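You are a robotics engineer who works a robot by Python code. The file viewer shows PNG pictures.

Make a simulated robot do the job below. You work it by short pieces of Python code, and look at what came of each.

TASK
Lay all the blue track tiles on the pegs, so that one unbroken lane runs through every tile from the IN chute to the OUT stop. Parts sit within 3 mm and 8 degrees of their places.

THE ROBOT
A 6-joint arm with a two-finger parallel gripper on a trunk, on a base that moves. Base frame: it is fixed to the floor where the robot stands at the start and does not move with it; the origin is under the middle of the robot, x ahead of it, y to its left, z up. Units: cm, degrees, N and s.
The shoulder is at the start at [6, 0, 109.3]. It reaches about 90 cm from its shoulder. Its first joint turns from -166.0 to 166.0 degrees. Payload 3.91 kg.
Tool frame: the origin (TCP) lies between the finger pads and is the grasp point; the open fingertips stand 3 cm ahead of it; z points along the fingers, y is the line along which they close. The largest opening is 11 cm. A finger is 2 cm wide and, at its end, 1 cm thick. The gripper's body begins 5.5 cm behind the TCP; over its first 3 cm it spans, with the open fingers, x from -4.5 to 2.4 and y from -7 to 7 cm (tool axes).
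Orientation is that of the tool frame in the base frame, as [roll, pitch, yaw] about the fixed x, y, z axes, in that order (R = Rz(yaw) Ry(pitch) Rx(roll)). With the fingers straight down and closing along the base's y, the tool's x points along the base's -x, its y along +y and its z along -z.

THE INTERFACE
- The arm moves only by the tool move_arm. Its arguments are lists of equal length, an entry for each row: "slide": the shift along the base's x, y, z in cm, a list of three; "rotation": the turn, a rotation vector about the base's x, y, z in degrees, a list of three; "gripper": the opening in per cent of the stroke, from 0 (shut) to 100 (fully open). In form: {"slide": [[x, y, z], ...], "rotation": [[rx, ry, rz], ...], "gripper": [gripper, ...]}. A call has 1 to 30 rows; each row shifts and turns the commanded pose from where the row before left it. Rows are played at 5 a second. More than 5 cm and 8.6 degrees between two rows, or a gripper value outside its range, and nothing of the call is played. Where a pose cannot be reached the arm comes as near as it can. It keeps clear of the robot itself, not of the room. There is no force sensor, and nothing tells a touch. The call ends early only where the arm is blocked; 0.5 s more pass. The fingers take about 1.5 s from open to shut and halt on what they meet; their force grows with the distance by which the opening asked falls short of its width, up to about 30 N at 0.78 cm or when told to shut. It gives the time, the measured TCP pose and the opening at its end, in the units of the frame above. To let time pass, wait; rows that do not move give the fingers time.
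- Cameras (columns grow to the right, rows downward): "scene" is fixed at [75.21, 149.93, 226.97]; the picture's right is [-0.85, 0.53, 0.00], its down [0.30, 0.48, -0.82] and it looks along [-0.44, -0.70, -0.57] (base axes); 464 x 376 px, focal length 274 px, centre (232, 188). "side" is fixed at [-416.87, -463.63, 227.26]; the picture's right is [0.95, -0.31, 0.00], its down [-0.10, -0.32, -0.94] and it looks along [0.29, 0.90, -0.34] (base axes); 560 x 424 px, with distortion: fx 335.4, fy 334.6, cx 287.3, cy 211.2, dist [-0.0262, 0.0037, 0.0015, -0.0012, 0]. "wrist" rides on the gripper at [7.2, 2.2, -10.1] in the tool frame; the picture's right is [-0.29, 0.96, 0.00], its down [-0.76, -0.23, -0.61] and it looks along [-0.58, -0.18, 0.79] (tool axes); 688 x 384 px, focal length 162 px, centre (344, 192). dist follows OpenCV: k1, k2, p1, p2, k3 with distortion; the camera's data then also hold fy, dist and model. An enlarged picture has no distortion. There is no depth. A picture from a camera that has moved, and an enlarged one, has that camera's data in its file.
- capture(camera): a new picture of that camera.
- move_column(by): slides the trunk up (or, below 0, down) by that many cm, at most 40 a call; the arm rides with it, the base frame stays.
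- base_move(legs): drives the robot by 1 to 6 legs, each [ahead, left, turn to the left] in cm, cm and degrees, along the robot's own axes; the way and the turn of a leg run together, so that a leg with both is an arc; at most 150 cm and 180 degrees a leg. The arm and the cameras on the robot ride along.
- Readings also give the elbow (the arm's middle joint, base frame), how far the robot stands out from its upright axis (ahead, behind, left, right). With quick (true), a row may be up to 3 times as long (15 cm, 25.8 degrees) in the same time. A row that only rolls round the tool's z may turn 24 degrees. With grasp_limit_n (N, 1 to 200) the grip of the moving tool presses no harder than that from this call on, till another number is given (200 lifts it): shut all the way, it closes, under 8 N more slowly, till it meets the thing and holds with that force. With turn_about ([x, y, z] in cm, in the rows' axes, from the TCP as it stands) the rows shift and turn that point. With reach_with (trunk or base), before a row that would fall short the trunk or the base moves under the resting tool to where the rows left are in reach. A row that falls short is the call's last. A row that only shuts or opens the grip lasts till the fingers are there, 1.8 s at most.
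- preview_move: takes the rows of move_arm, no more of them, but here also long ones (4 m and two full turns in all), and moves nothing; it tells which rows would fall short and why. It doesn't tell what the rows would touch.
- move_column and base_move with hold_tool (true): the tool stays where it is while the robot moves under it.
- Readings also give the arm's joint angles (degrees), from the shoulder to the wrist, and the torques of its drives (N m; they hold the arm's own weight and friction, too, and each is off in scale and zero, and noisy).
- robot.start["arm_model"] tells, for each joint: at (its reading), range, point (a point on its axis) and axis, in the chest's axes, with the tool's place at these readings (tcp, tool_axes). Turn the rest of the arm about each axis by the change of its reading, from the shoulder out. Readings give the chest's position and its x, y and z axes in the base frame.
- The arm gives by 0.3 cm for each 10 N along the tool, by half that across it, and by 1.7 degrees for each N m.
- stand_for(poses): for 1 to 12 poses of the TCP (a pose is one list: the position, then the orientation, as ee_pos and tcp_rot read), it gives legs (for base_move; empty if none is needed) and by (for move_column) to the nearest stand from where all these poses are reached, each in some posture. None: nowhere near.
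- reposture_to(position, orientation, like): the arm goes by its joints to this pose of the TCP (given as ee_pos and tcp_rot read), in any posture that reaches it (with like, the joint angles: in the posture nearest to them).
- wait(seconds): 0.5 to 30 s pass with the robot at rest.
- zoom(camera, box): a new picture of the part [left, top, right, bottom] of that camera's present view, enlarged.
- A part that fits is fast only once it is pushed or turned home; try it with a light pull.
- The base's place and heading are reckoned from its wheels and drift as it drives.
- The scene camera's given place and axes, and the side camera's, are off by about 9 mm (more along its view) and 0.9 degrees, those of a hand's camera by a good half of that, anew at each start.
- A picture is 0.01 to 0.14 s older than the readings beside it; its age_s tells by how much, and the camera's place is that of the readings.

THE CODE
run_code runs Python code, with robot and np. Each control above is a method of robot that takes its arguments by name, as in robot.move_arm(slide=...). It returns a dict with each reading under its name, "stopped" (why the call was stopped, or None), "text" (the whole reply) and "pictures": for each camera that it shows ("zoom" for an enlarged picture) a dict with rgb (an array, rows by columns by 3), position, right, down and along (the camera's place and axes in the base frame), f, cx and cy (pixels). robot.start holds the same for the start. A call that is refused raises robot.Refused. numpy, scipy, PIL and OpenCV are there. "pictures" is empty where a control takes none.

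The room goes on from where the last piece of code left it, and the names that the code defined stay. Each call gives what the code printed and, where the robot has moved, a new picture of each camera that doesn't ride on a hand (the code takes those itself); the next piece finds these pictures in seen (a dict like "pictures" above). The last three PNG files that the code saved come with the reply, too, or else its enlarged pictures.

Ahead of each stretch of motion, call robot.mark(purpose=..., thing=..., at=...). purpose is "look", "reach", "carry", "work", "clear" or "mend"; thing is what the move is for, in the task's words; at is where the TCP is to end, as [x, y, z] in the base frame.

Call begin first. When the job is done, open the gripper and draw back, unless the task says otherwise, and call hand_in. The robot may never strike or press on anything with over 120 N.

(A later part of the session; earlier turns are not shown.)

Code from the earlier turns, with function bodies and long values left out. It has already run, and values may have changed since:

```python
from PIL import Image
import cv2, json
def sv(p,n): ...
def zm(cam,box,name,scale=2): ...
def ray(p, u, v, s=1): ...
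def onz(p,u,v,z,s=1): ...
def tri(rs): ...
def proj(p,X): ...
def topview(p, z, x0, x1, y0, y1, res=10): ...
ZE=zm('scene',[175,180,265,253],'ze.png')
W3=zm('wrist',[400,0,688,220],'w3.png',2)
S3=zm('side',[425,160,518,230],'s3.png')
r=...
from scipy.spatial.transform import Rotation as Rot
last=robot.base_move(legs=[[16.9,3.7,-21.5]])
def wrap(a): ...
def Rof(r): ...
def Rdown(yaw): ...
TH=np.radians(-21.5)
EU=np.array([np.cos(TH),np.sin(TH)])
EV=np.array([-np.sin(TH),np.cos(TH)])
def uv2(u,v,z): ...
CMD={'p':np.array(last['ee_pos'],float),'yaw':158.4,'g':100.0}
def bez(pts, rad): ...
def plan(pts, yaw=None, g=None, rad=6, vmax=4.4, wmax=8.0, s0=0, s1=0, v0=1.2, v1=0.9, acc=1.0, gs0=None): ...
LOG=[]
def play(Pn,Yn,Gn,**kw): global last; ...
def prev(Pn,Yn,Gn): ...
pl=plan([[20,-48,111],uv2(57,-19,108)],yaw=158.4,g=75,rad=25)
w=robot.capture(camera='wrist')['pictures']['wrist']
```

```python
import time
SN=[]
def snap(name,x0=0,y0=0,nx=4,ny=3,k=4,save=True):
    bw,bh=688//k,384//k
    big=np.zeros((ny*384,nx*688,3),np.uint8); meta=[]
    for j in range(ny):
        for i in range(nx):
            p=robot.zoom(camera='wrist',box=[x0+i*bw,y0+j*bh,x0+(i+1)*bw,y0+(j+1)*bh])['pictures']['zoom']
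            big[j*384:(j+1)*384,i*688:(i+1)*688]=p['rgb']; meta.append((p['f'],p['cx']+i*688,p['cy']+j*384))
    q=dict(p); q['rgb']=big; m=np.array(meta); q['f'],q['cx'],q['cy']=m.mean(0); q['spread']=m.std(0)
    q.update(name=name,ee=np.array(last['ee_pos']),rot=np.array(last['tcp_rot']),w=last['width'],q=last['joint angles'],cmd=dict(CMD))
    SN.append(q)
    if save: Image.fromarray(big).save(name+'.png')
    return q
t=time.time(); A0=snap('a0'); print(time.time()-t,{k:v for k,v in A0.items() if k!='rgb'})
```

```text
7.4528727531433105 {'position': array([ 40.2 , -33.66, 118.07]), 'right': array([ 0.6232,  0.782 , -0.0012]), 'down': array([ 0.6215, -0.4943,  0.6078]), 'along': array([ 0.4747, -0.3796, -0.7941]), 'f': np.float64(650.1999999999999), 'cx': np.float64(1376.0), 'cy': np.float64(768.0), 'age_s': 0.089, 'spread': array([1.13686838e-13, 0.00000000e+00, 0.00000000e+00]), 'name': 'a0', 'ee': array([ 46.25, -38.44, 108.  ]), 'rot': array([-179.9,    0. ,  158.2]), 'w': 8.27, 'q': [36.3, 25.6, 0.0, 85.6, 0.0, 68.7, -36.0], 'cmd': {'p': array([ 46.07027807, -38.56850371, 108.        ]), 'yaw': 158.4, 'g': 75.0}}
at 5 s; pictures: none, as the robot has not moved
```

View /workdir/runs/start0/a0.png

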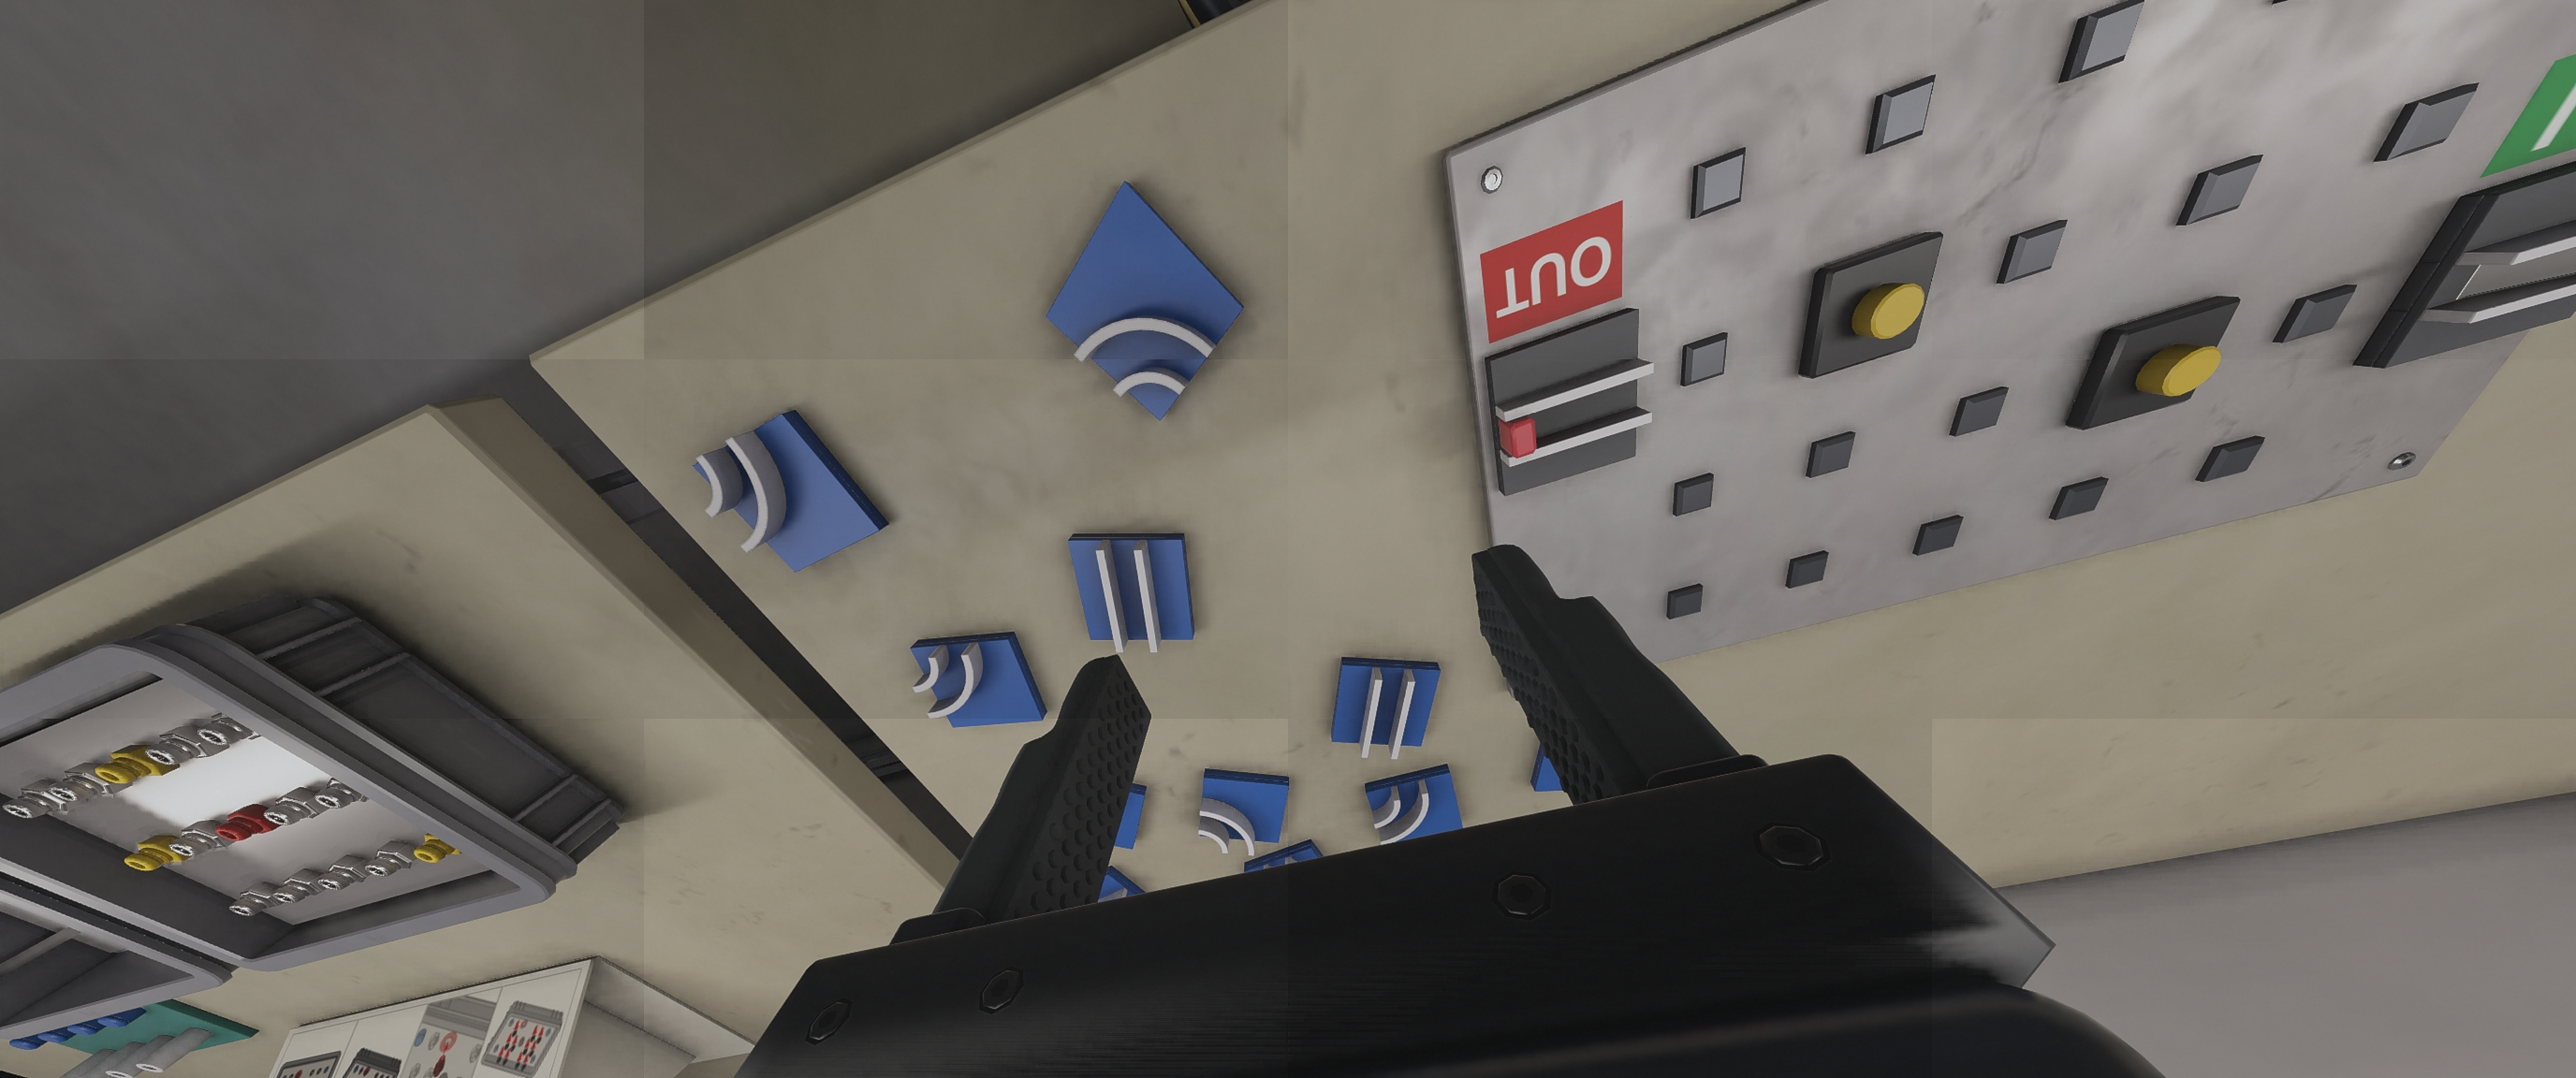

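```python
pl=plan([uv2(56.5,17,101.5)],yaw=178,g=48)
play(*pl)
A1=snap('a1')
Image.fromarray(A1['rgb']).resize((1800,753),Image.LANCZOS).save('v.png')
```

```text
n 11 t 8.4 cmd [ 58.8   -4.89 101.5 ] 178.0 meas [58.85, -4.76, 101.5] [-180.0, -0.1, 177.9] w 5.34 q [-16.7, 21.3, 0.0, 104.9, -0.1, 54.0, -2.6]
at 8 s; pictures: scene, side, v.png
```

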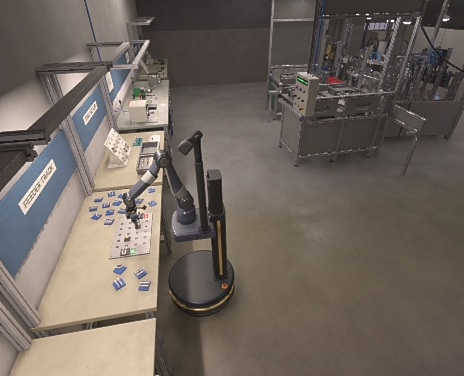

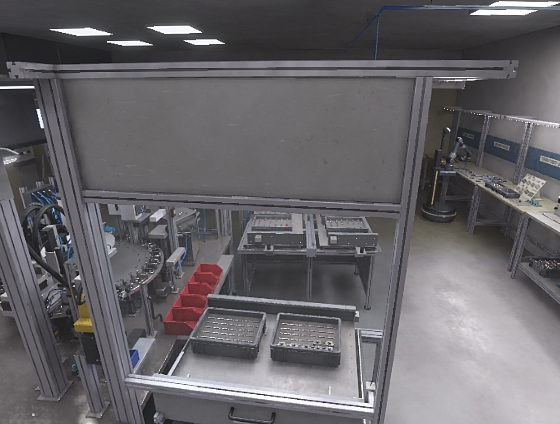

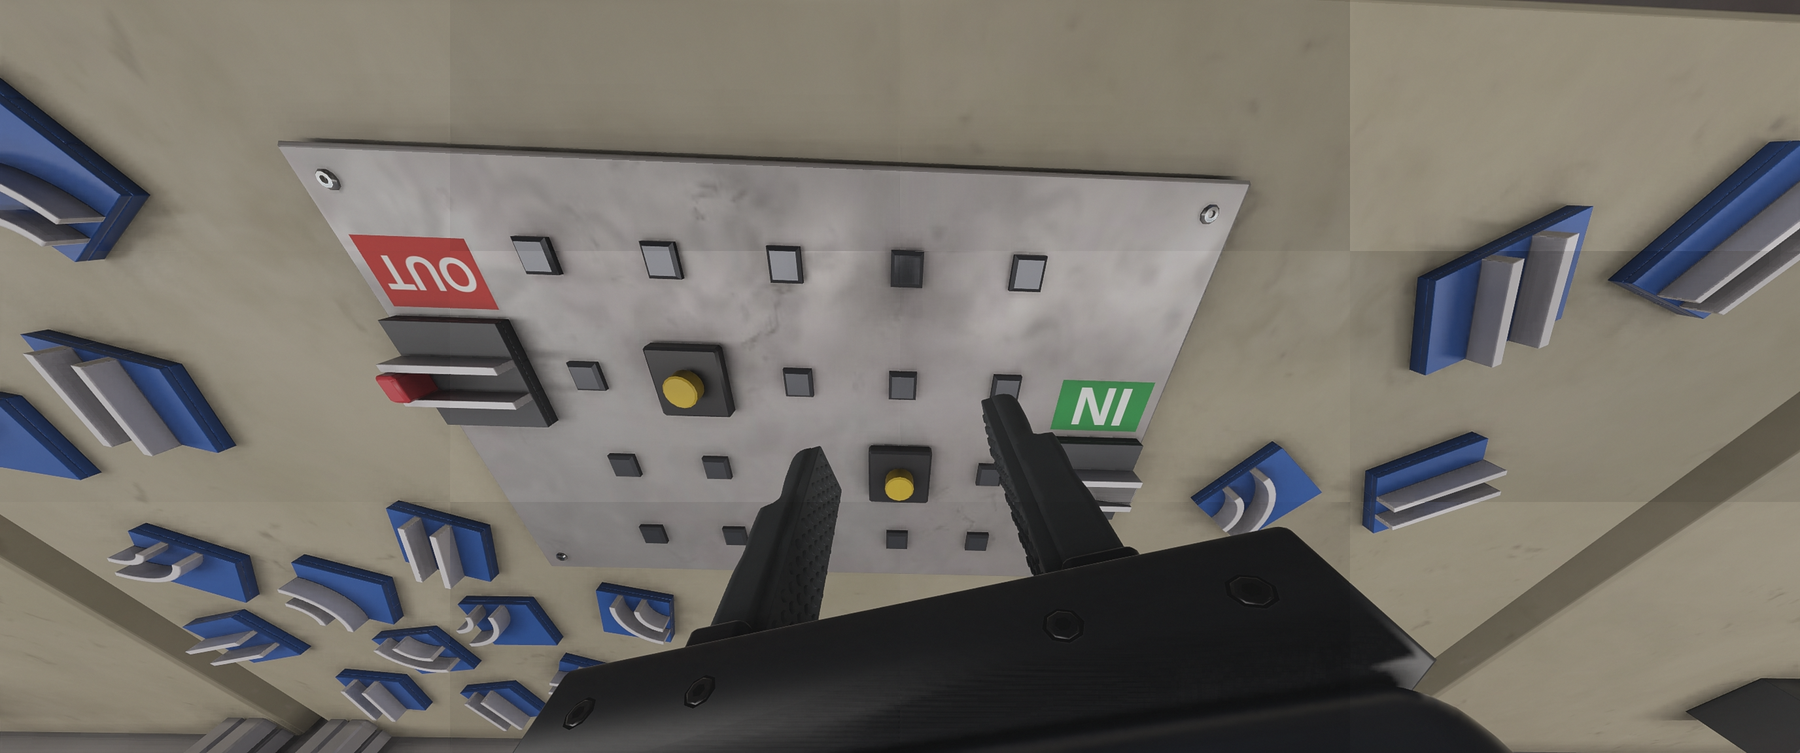

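```python
s0=2576/2752; s1=1800/2752
pp={'screw':((1493,178),(323,179)),'corner':((1450,156),(280,145)),'lab1':((1622,201),(464,239)),'lab2':((1480,254),(349,235)),'lab3':((1622,297),(498,309)),'lab4':((1489,343),(391,306)),'yel1':((1896,309),(680,392)),'yel2':((2186,371),(899,488)),'in':((2481,178),(1064,380)),'tile':((1243,306),(130,196))}
for k,(a,b) in pp.items():
    x,e=tri([ray(A0,*a,s0),ray(A1,*b,s1)]); print(k,np.round(x,2),np.round(e[0],2))
def topv(p,z,c,hw,hh,res,ang=-21.5):
    a=np.radians(ang); eu=np.array([np.cos(a),np.sin(a),0]); ev=np.array([-np.sin(a),np.cos(a),0])
    us=hh-(np.arange(int(2*hh*res))+.5)/res; vs=hw-(np.arange(int(2*hw*res))+.5)/res
    P=np.r_[c[:2],z]+us[:,None,None]*eu+vs[None,:,None]*ev
    uv=proj(p,P)-0.5
    return cv2.remap(p['rgb'],uv[...,0].astype(np.float32),uv[...,1].astype(np.float32),cv2.INTER_CUBIC)
c=uv2(60,10,0)
Image.fromarray(np.vstack([topv(A0,87.5,c,24,15,24),topv(A1,87.5,c,24,15,24)])).save('v.png')
```

```text
screw [ 43.35 -26.41  87.88] 0.17
corner [ 41.82 -27.28  87.51] 0.15
lab1 [ 47.05 -22.79  87.61] 0.17
lab2 [ 45.12 -27.8   87.66] 0.18
lab3 [ 49.99 -23.9   87.69] 0.15
lab4 [ 48.05 -28.95  87.79] 0.17
yel1 [ 56.46 -16.36  89.68] 0.24
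yel2 [66.35 -7.28 89.62] 0.23
in [65.64  3.71 86.61] 1.26
tile [ 40.56 -36.34  87.2 ] 0.2
at 8 s; pictures: v.png
```

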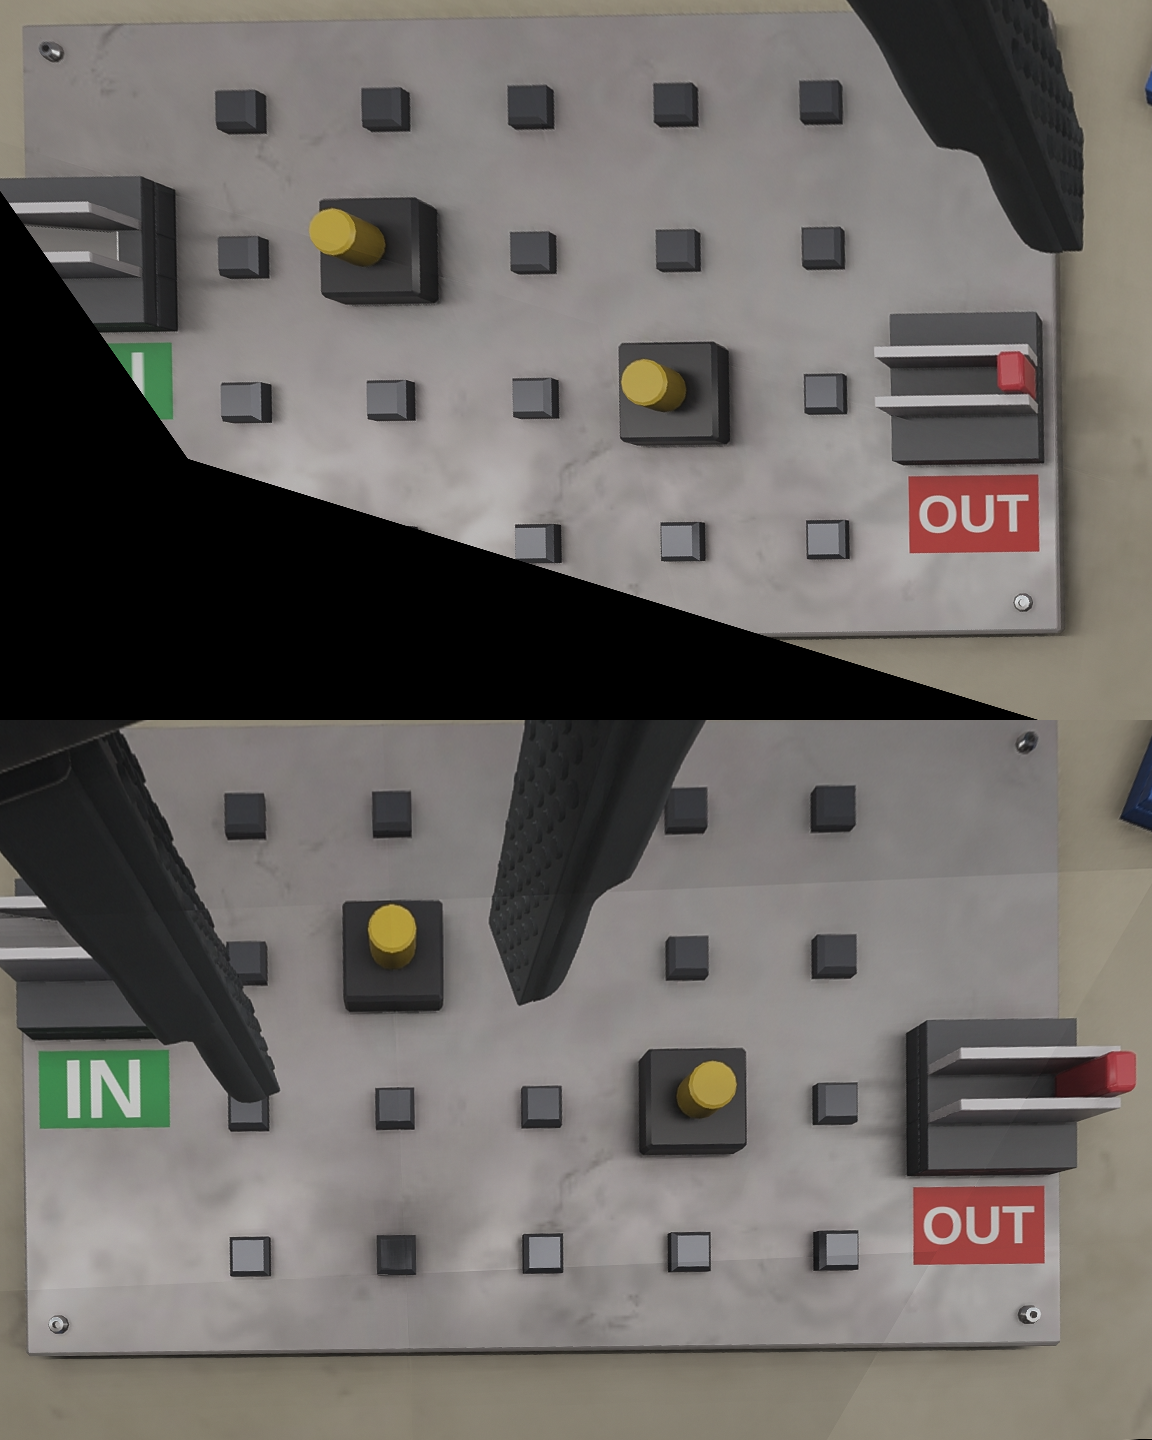

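```python
cs=[onz(A1,*a,87.3,s1) for a in [(1428,285),(1592,208),(1426,374)]]
print(np.round(cs,2), (cs[1]+cs[2])/2, np.degrees(np.arctan2(*(cs[2]-cs[0])[1::-1])), np.linalg.norm(cs[1]-cs[0]),np.linalg.norm(cs[2]-cs[0]))
Image.fromarray(np.hstack([topv(A1,87.3,uv2(58,50,0),14,14,25),topv(A0,87.3,uv2(56,-30,0),16,14,25)])).save('v.png')
```

```text
[[64.92 22.14 87.3 ]
 [63.54 28.15 87.3 ]
 [70.48 23.83 87.3 ]] [67.00672856 25.99102364 87.3       ] 16.94202373690291 6.166012006838068 5.804603875206703
at 8 s; pictures: v.png
```

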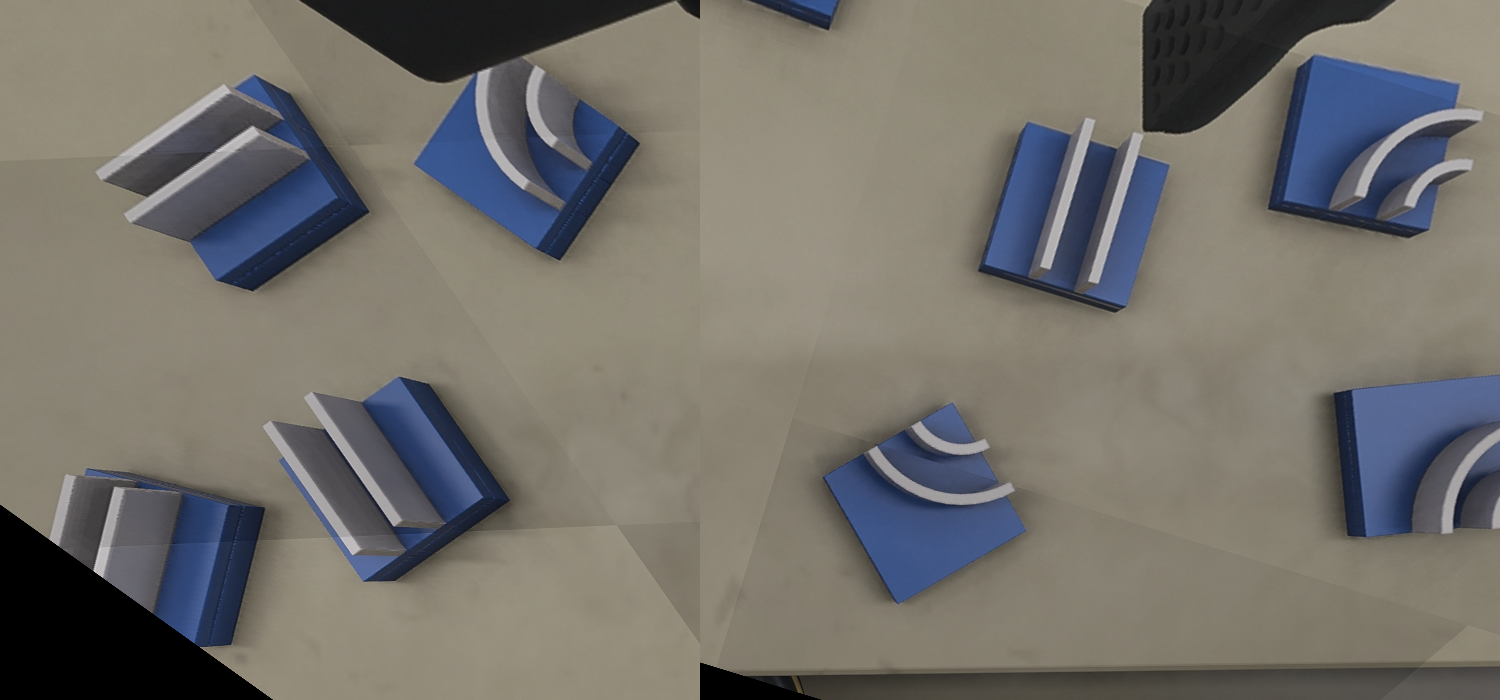

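```python
pl=plan([[66.8,25.7,99.5],[66.8,25.7,95]],yaw=193,g=38,rad=[(14,4)],s1=2)
play(*pl)
A2=snap('a2')
Image.fromarray(A2['rgb']).resize((1800,753),Image.LANCZOS).save('v.png')
```

```text
n 11 t 11.3 cmd [66.8 25.7 95. ] -167.0 meas [66.87, 25.92, 95.07] [-180.0, -0.1, -166.8] w 4.24 q [-53.7, 47.4, 0.0, 74.8, 0.1, 57.8, 18.9]
at 11 s; pictures: scene, side, v.png
```

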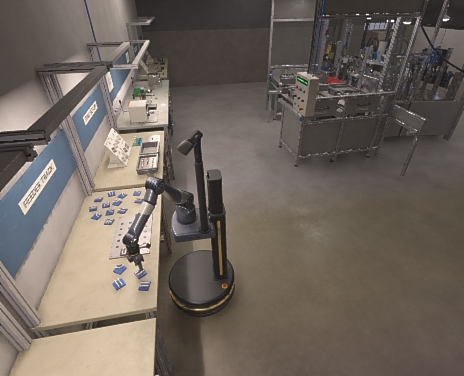

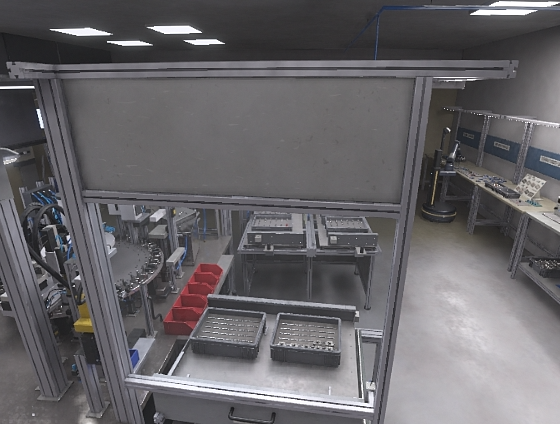

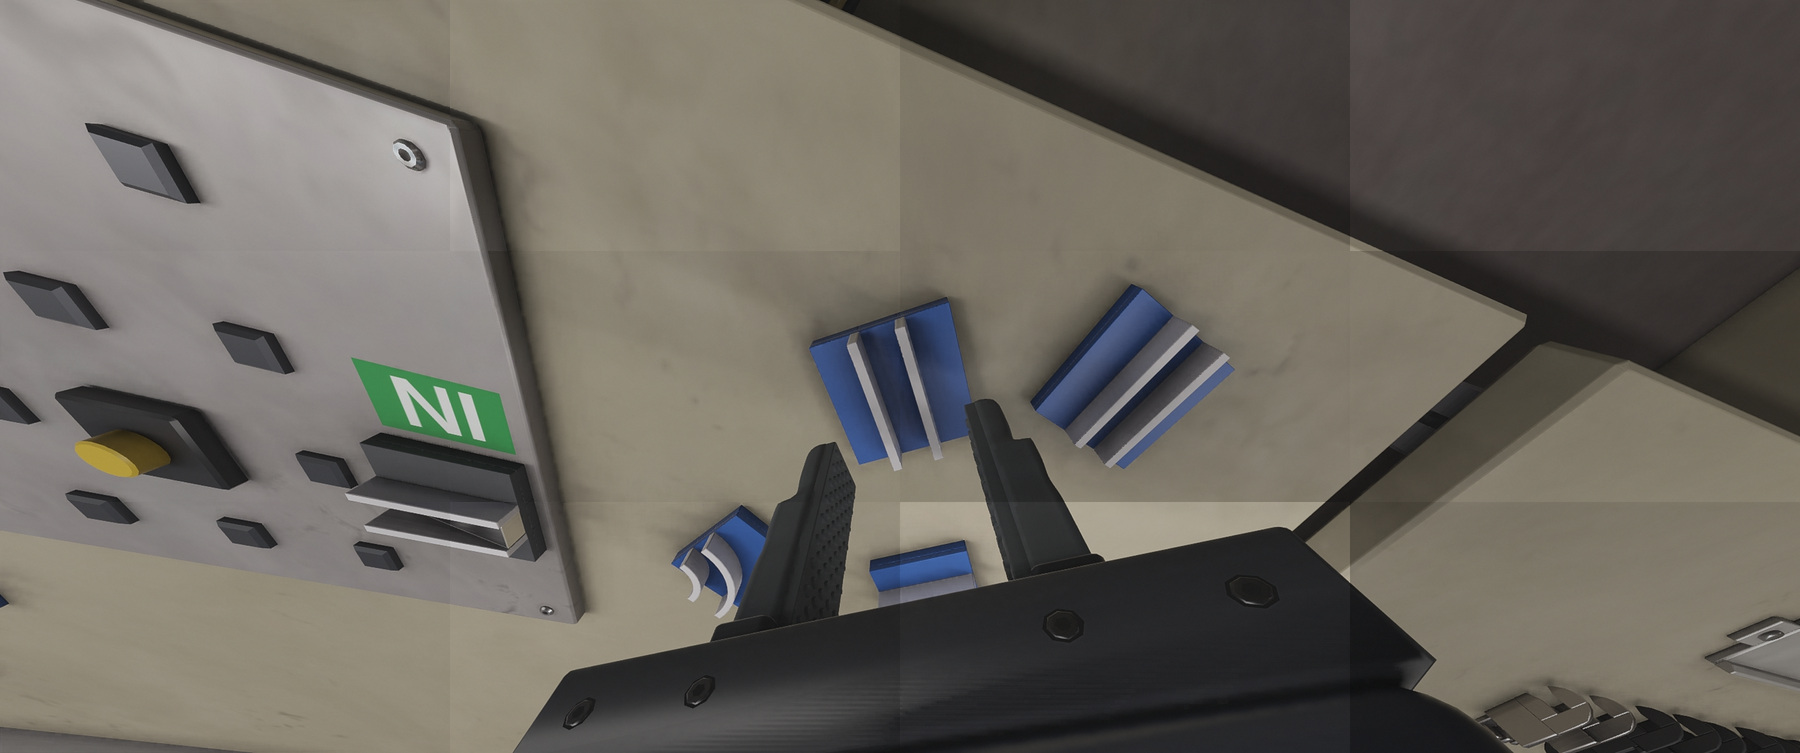

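```python
src=r'''
import numpy as np, cv2
from scipy.spatial.transform import Rotation as Rot
from scipy.optimize import least_squares
from scipy.ndimage import map_coordinates
def Rz(a):
    a=np.radians(a); c,s=np.cos(a),np.sin(a); return np.array([[c,-s,0],[s,c,0],[0,0,1.]])
SHK=['s','hb','hw','wi','wo','wl','c','pa','pb','ph1','ph2','pitch','zt','zb']
SH=dict(s=2.93,hb=0.9,hw=2.5,wi=0.75,wo=1.1,wl=2.9,c=3.0,pa=0.82,pb=0.6,ph1=0.25,ph2=0.5,pitch=6.0,zt=86.6,zb=87.45)
HE=np.zeros(6)
def camRp(v):
    R=np.stack([v['right'],v['down'],v['along']],1); U,_,Vt=np.linalg.svd(R); return U@Vt,np.array(v['position'],float)
def toolRp(v):
    R,p=camRp(v); Rt=R@XN[0].T; return Rt,p-Rt@XN[1]
def cam(v,he,dv=None):
    if '_t' not in v: v['_t']=toolRp(v)
    Rt,pt=v['_t']
    if dv is not None:
        Rt=Rot.from_rotvec(np.radians(dv[3:])).as_matrix()@Rt; pt=pt+dv[:3]
    return Rt@Rot.from_rotvec(np.radians(he[3:])).as_matrix()@XN[0], pt+Rt@(XN[1]+he[:3])
def prj(v,C,X):
    Y=(X-C[1])@C[0]; z=np.maximum(Y[...,2],1e-3)
    return np.stack([v['cx']+v['f']*Y[...,0]/z,v['cy']+v['f']*Y[...,1]/z],-1)
def tile_pts(kind,S,n=10):
    # returns P, tangent T, out (direction to outside), cls, facen (normal of side face)
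    s,hb,hw,wi,wo,wl,c=[S[k] for k in ('s','hb','hw','wi','wo','wl','c')]
    P=[];T=[];N=[];K=[]
    t=np.linspace(-.9,.9,n); one=np.ones(n)
    for nx,ny in ((1,0),(0,1),(-1,0),(0,-1)):
        for z,k in ((0,0),(hb,1)):
            P.append(np.stack([nx*s-ny*s*t,ny*s+nx*s*t,z*one],1)); T.append(np.outer(one,[-ny,nx,0])); N.append(np.outer(one,[nx,ny,0])); K.append(k*one)
    for o,sg in ((-wo,-1),(-wi,1),(wi,-1),(wo,1)):
        for z,k in ((hw,2),(hb,3)):
            if kind=='S':
                P.append(np.stack([wl*t,o*one,z*one],1)); T.append(np.outer(one,[1,0,0])); N.append(np.outer(one,[0,sg,0]))
            else:
                a=np.radians(225+t*42); r=c+o
                P.append(np.stack([c+r*np.cos(a),c+r*np.sin(a),z*one],1)); T.append(np.stack([-np.sin(a),np.cos(a),0*a],1)); N.append(sg*np.stack([np.cos(a),np.sin(a),0*a],1))
            K.append(k*one)
    return np.vstack(P),np.vstack(T),np.vstack(N),np.concatenate(K).astype(int)
def tile_boxes(kind,S):
    s,hb,hw,wi,wo,wl,c=[S[k] for k in ('s','hb','hw','wi','wo','wl','c')]
    B=[(np.array([0,0,hb/2]),np.eye(3),np.array([s,s,hb/2]))]
    m=(wi+wo)/2; th=(wo-wi)/2
    for o in (-m,m):
        if kind=='S': B.append((np.array([0,o,(hb+hw)/2]),np.eye(3),np.array([wl,th,(hw-hb)/2])))
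        else:
            for a in 180+(np.arange(8)+.5)*90/8:
                r=c+o; R=Rz(a); B.append((np.array([c,c,(hb+hw)/2])+R[:,0]*r,R,np.array([th,(r+th)*np.tan(np.radians(45/8)),(hw-hb)/2])))
    return B
PEGS=[(c,r) for c in range(4) for r in range(5) if (c,r) not in((1,1),(2,3))]
def cell(c,r,S): return np.array([(1.5-c)*S['pitch'],(2-r)*S['pitch'],0.])
def board_pts(S,n=4):
    pa,pb,h1,h2=[S[k] for k in('pa','pb','ph1','ph2')]
    P=[];T=[];N=[];K=[]
    t=np.linspace(-.7,.7,n); one=np.ones(n)
    for nx,ny in ((1,0),(0,1),(-1,0),(0,-1)):
        for s,z,k in ((pa,0,4),(pa,h1,5),(pb,h2,6)):
            P.append(np.stack([nx*s-ny*s*t,ny*s+nx*s*t,z*one],1)); T.append(np.outer(one,[-ny,nx,0])); N.append(np.outer(one,[nx,ny,0])); K.append(k*one)
    P=np.vstack(P);T=np.vstack(T);N=np.vstack(N);K=np.concatenate(K).astype(int)
    C=np.array([cell(c,r,S) for c,r in PEGS])
    m=len(PEGS)
    return (C[:,None]+P[None]).reshape(-1,3),np.tile(T,(m,1)),np.tile(N,(m,1)),np.tile(K,m)
def board_boxes(S):
    B=[]
    for c,r in((1,1),(2,3)):
        B.append((cell(c,r,S)+[0,0,.45],np.eye(3),np.array([2.1,2.1,.45]))); B.append((cell(c,r,S)+[0,0,1.4],np.eye(3),np.array([.95,.95,1.4])))
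    for c,r in((1,-1),(2,5)):
        B.append((cell(c,r,S)+[0,0,.45],np.eye(3),np.array([3.1,3.1,.5]))); B.append((cell(c,r,S)+[0,0,1.4],np.eye(3),np.array([1.2,3.1,1.5])))
    return B
def obj_Rp(o,S,x=None):
    x=o['x'] if x is None else x
    if o['kind']=='B': return Rz(x[2]),np.array([x[0],x[1],S['zb']])
    if o.get('free'): return Rot.from_rotvec(np.radians([x[4],x[5],0])).as_matrix()@Rz(x[2]),np.array([x[0],x[1],x[3]])
    return Rz(x[2]),np.array([x[0],x[1],S['zb'] if o.get('on') else S['zt']])
def obj_pts(o,S): return board_pts(S) if o['kind']=='B' else tile_pts(o['kind'],S)
def obj_boxes(o,S):
    R,p=obj_Rp(o,S); B=board_boxes(S) if o['kind']=='B' else tile_boxes(o['kind'],S)
    return [(p+R@c,R@r,h) for c,r,h in B]
def hit(P,cp,box,grow):
    c,R,h=box; h=h+grow
    a=(P-c)@R; d=(cp-P)@R
    d=np.where(np.abs(d)<1e-9,1e-9,d)
    t1=(-h-a)/d; t2=(h-a)/d
    tn=np.minimum(t1,t2).max(1); tf=np.maximum(t1,t2).min(1)
    return (tn<tf)&(tf>0)&(tn<1)
def finger_boxes(v):
    if '_t' not in v: v['_t']=toolRp(v)
    Rt,pt=v['_t']; w=v['w']/2; B=[]
    for sg in(-1,1):
        B.append((np.array([0,sg*(w+.5),1.5]),np.array([1.05,.55,1.5])))
        B.append((np.array([0,sg*(w+.95),-2.6]),np.array([1.15,1.0,3.4])))
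    return [(pt+Rt@c,Rt,h) for c,h in B]
BODY=np.array([[505,760],[562,664],[1285,518],[1445,660],[1440,700],[1530,760]])/1800*688
def prep(v):
    if '_L' not in v:
        im=v['rgb'].astype(np.float32); v['_L']=cv2.GaussianBlur(im.mean(-1),(0,0),0.7); v['_B']=cv2.GaussianBlur(im[...,2]-im[...,0],(0,0),0.7)
def measure(v,o,others,S,he,dv,rng,fm=0.15):
    prep(v); C=cam(v,he,dv); cp=C[1]
    P,T,N,K=obj_pts(o,S); R,p=obj_Rp(o,S)
    P=P@R.T+p;T=T@R.T;N=N@R.T; up=R[:,2]
    V=cp-P; dist=np.linalg.norm(V,axis=1); V=V/dist[:,None]
    fa=(V*N).sum(1)
    ok=np.ones(len(P),bool); ch=np.zeros(len(P),int); pol=np.ones(len(P))
    # pol=+1: value falls going outward
    ok[K==0]&=fa[K==0]>0.05; ch[K==0]=1
    k1=K==1; ch[k1&(fa<0)]=1; ok[k1]&=(fa[k1]<-0.02)|(fa[k1]>0.2)
    ok[K==2]&=(fa[K==2]<-0.01)|(fa[K==2]>0.08)
    ok[K==3]&=fa[K==3]>0.08; ch[K==3]=1; pol[K==3]=-1
    if o['kind']=='B':
        cn=N*(S['ph2']-S['ph1'])+up*(S['pa']-S['pb']); cn/=np.linalg.norm(cn,axis=1)[:,None]; fc=(V*cn).sum(1)
        ok[K==4]&=fa[K==4]>0.02; ok[K==5]&=(fa[K==5]<-0.02)&(fc[K==5]>0.03); ok[K==6]&=fc[K==6]<-0.03; pol[:]=-1
    uv=prj(v,C,P); tt=prj(v,C,P+0.05*T)-uv; tl=np.linalg.norm(tt,axis=1); tt/=np.maximum(tl,1e-9)[:,None]
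    nn=np.stack([-tt[:,1],tt[:,0]],1); dn=((prj(v,C,P+0.05*N)-uv)*nn).sum(1); nn*=np.sign(dn)[:,None]
    H,W=v['_L'].shape; m=rng+6
    ok&=(uv[:,0]>m)&(uv[:,0]<W-m)&(uv[:,1]>m)&(uv[:,1]<H-m)&(((P-cp)@C[0][:,2])>3)&(dist<45)
    u0=(uv-[v['cx'],v['cy']])/v['f']*162.55+[344,192]
    ok&=u0[:,1]<np.interp(u0[:,0],BODY[:,0],BODY[:,1],left=400,right=400)
    I=np.where(ok)[0]
    if len(I)==0: return None
    Q=P[I]+N[I]*0.04+up*0.03; bad=np.zeros(len(I),bool)
    if o['kind']=='B':
        for b in obj_boxes(o,S): bad|=hit(Q,cp,b,0.15)
    else:
        for b in obj_boxes(o,S): bad|=hit(Q,cp,b,-0.005)
        # base edges close to a wall's outline are left out
        for b in obj_boxes(o,S)[1:]: bad|=hit(Q,cp,b,0.1)&(K[I]<2)
    for q in others:
        if q is o: continue
        if q['kind']!='B' and o['kind']!='B' and np.linalg.norm(np.array(q['x'][:2])-o['x'][:2])>16: continue
        for b in obj_boxes(q,S): bad|=hit(Q,cp,b,0.06)
    for b in finger_boxes(v): bad|=hit(Q,cp,b,fm)
    I=I[~bad]
    if len(I)==0: return None
    st=0.5; ss=np.arange(-rng-1,rng+1.01,st); ts=np.arange(-2,3)*1.0
    G=uv[I,None,None]+ss[None,:,None,None]*nn[I,None,None]+ts[None,None,:,None]*tt[I,None,None]-0.5
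    pr=[map_coordinates(v[k],[G[...,1],G[...,0]],order=1).mean(-1) for k in('_L','_B')]
    pr=np.where(ch[I,None]==1,pr[1],pr[0]); g=-(pr[:,2:]-pr[:,:-2])*pol[I,None]; s2=ss[1:-1]
    j=np.argmax(g*np.exp(-0.5*(s2/rng)**2),1); a=np.arange(len(I))
    for _ in range(2):
        j=np.clip(j,1,len(s2)-2); j=j+(g[a,j+1]>g[a,j])*1-((g[a,j-1]>g[a,j])&(g[a,j+1]<=g[a,j]))*1
    good=(j>0)&(j<len(s2)-1); j=np.clip(j,1,len(s2)-2)
    gm,g0,gp=g[a,j-1],g[a,j],g[a,j+1]; den=gm-2*g0+gp
    good&=(g0>3.5)&(den<0)
    off=s2[j]+st*np.clip(0.5*(gm-gp)/np.where(den<0,den,-1),-1,1)
    nall=len(I); I=I[good]
    return dict(I=I,uv=uv[I]+off[good,None]*nn[I],n=nn[I],nall=nall,K=K[I])
def draw(v,objs,S,he,dv=None,ms=(),crop=None,scale=1):
    C=cam(v,he,dv); im=v['rgb'].copy()
    x0,y0=0,0
    if crop: x0,y0,x1,y1=crop; im=im[y0:y1,x0:x1]
    im=cv2.resize(im,None,fx=scale,fy=scale,interpolation=cv2.INTER_CUBIC if scale>1 else cv2.INTER_AREA)
    for o in objs:
        m=measure(v,o,objs,S,he,dv,4)
        P=obj_pts(o,S)[0]; R,p=obj_Rp(o,S); P=P@R.T+p; uv=prj(v,C,P); K=obj_pts(o,S)[3]
        for i,q in enumerate(uv):
            if K[i] in(1,2,4) and np.abs(q).max()<5000: cv2.circle(im,tuple(((q-[x0,y0])*scale-.5).round().astype(int).tolist()),1,(255,0,0),-1)
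        if m:
            for q in uv[m['I']]: cv2.circle(im,tuple(((q-[x0,y0])*scale-.5).round().astype(int).tolist()),1,(0,255,0),-1)
    return im
'''
open('vis.py','w').write(src); exec(src)
xs=[]
for v in SN:
    R,p=camRp(v); Rt=Rof(v['rot']); xs.append((Rt.T@R,Rt.T@(p-v['ee'])))
    print(np.round(xs[-1][0].T,4).tolist(),np.round(xs[-1][1],3))
XN=(Rot.from_matrix([x[0] for x in xs]).mean().as_matrix(),np.mean([x[1] for x in xs],0))
# rough poses from the rectified views
def px2w(c,hw,hh,res,px,py): return c[:2]+EU*(hh-py/res)+EV*(hw-px/res)
bc=px2w(uv2(60,10,0),24,15,24,541,1033-720)
print(bc)
BD=dict(kind='B',x=np.array([bc[0],bc[1],-21.5+0.7]),name='board')
Image.fromarray(draw(A1,[BD],SH,HE,scale=0.7)).save('v.png')
Image.fromarray(draw(A0,[BD],SH,HE,scale=0.7)).save('v2.png')
Image.fromarray(draw(A2,[BD,dict(kind='S',x=np.array([66.9,25.9,13.]))],SH,HE,scale=0.7)).save('v3.png')
```

```text
[[-0.2882, 0.9576, -0.0004], [-0.7606, -0.2292, -0.6074], [-0.5817, -0.1747, 0.7944]] [  7.392   2.174 -10.074]
[[-0.2918, 0.9565, 0.0012], [-0.7598, -0.231, -0.6077], [-0.581, -0.1783, 0.7941]] [  7.079   2.353 -10.098]
[[-0.2907, 0.9568, 0.0007], [-0.7607, -0.2306, -0.6068], [-0.5804, -0.1769, 0.7948]] [  7.203   2.035 -10.137]
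[ 61.84661504 -12.04677054]
at 11 s; pictures: v.png, v2.png, v3.png
```

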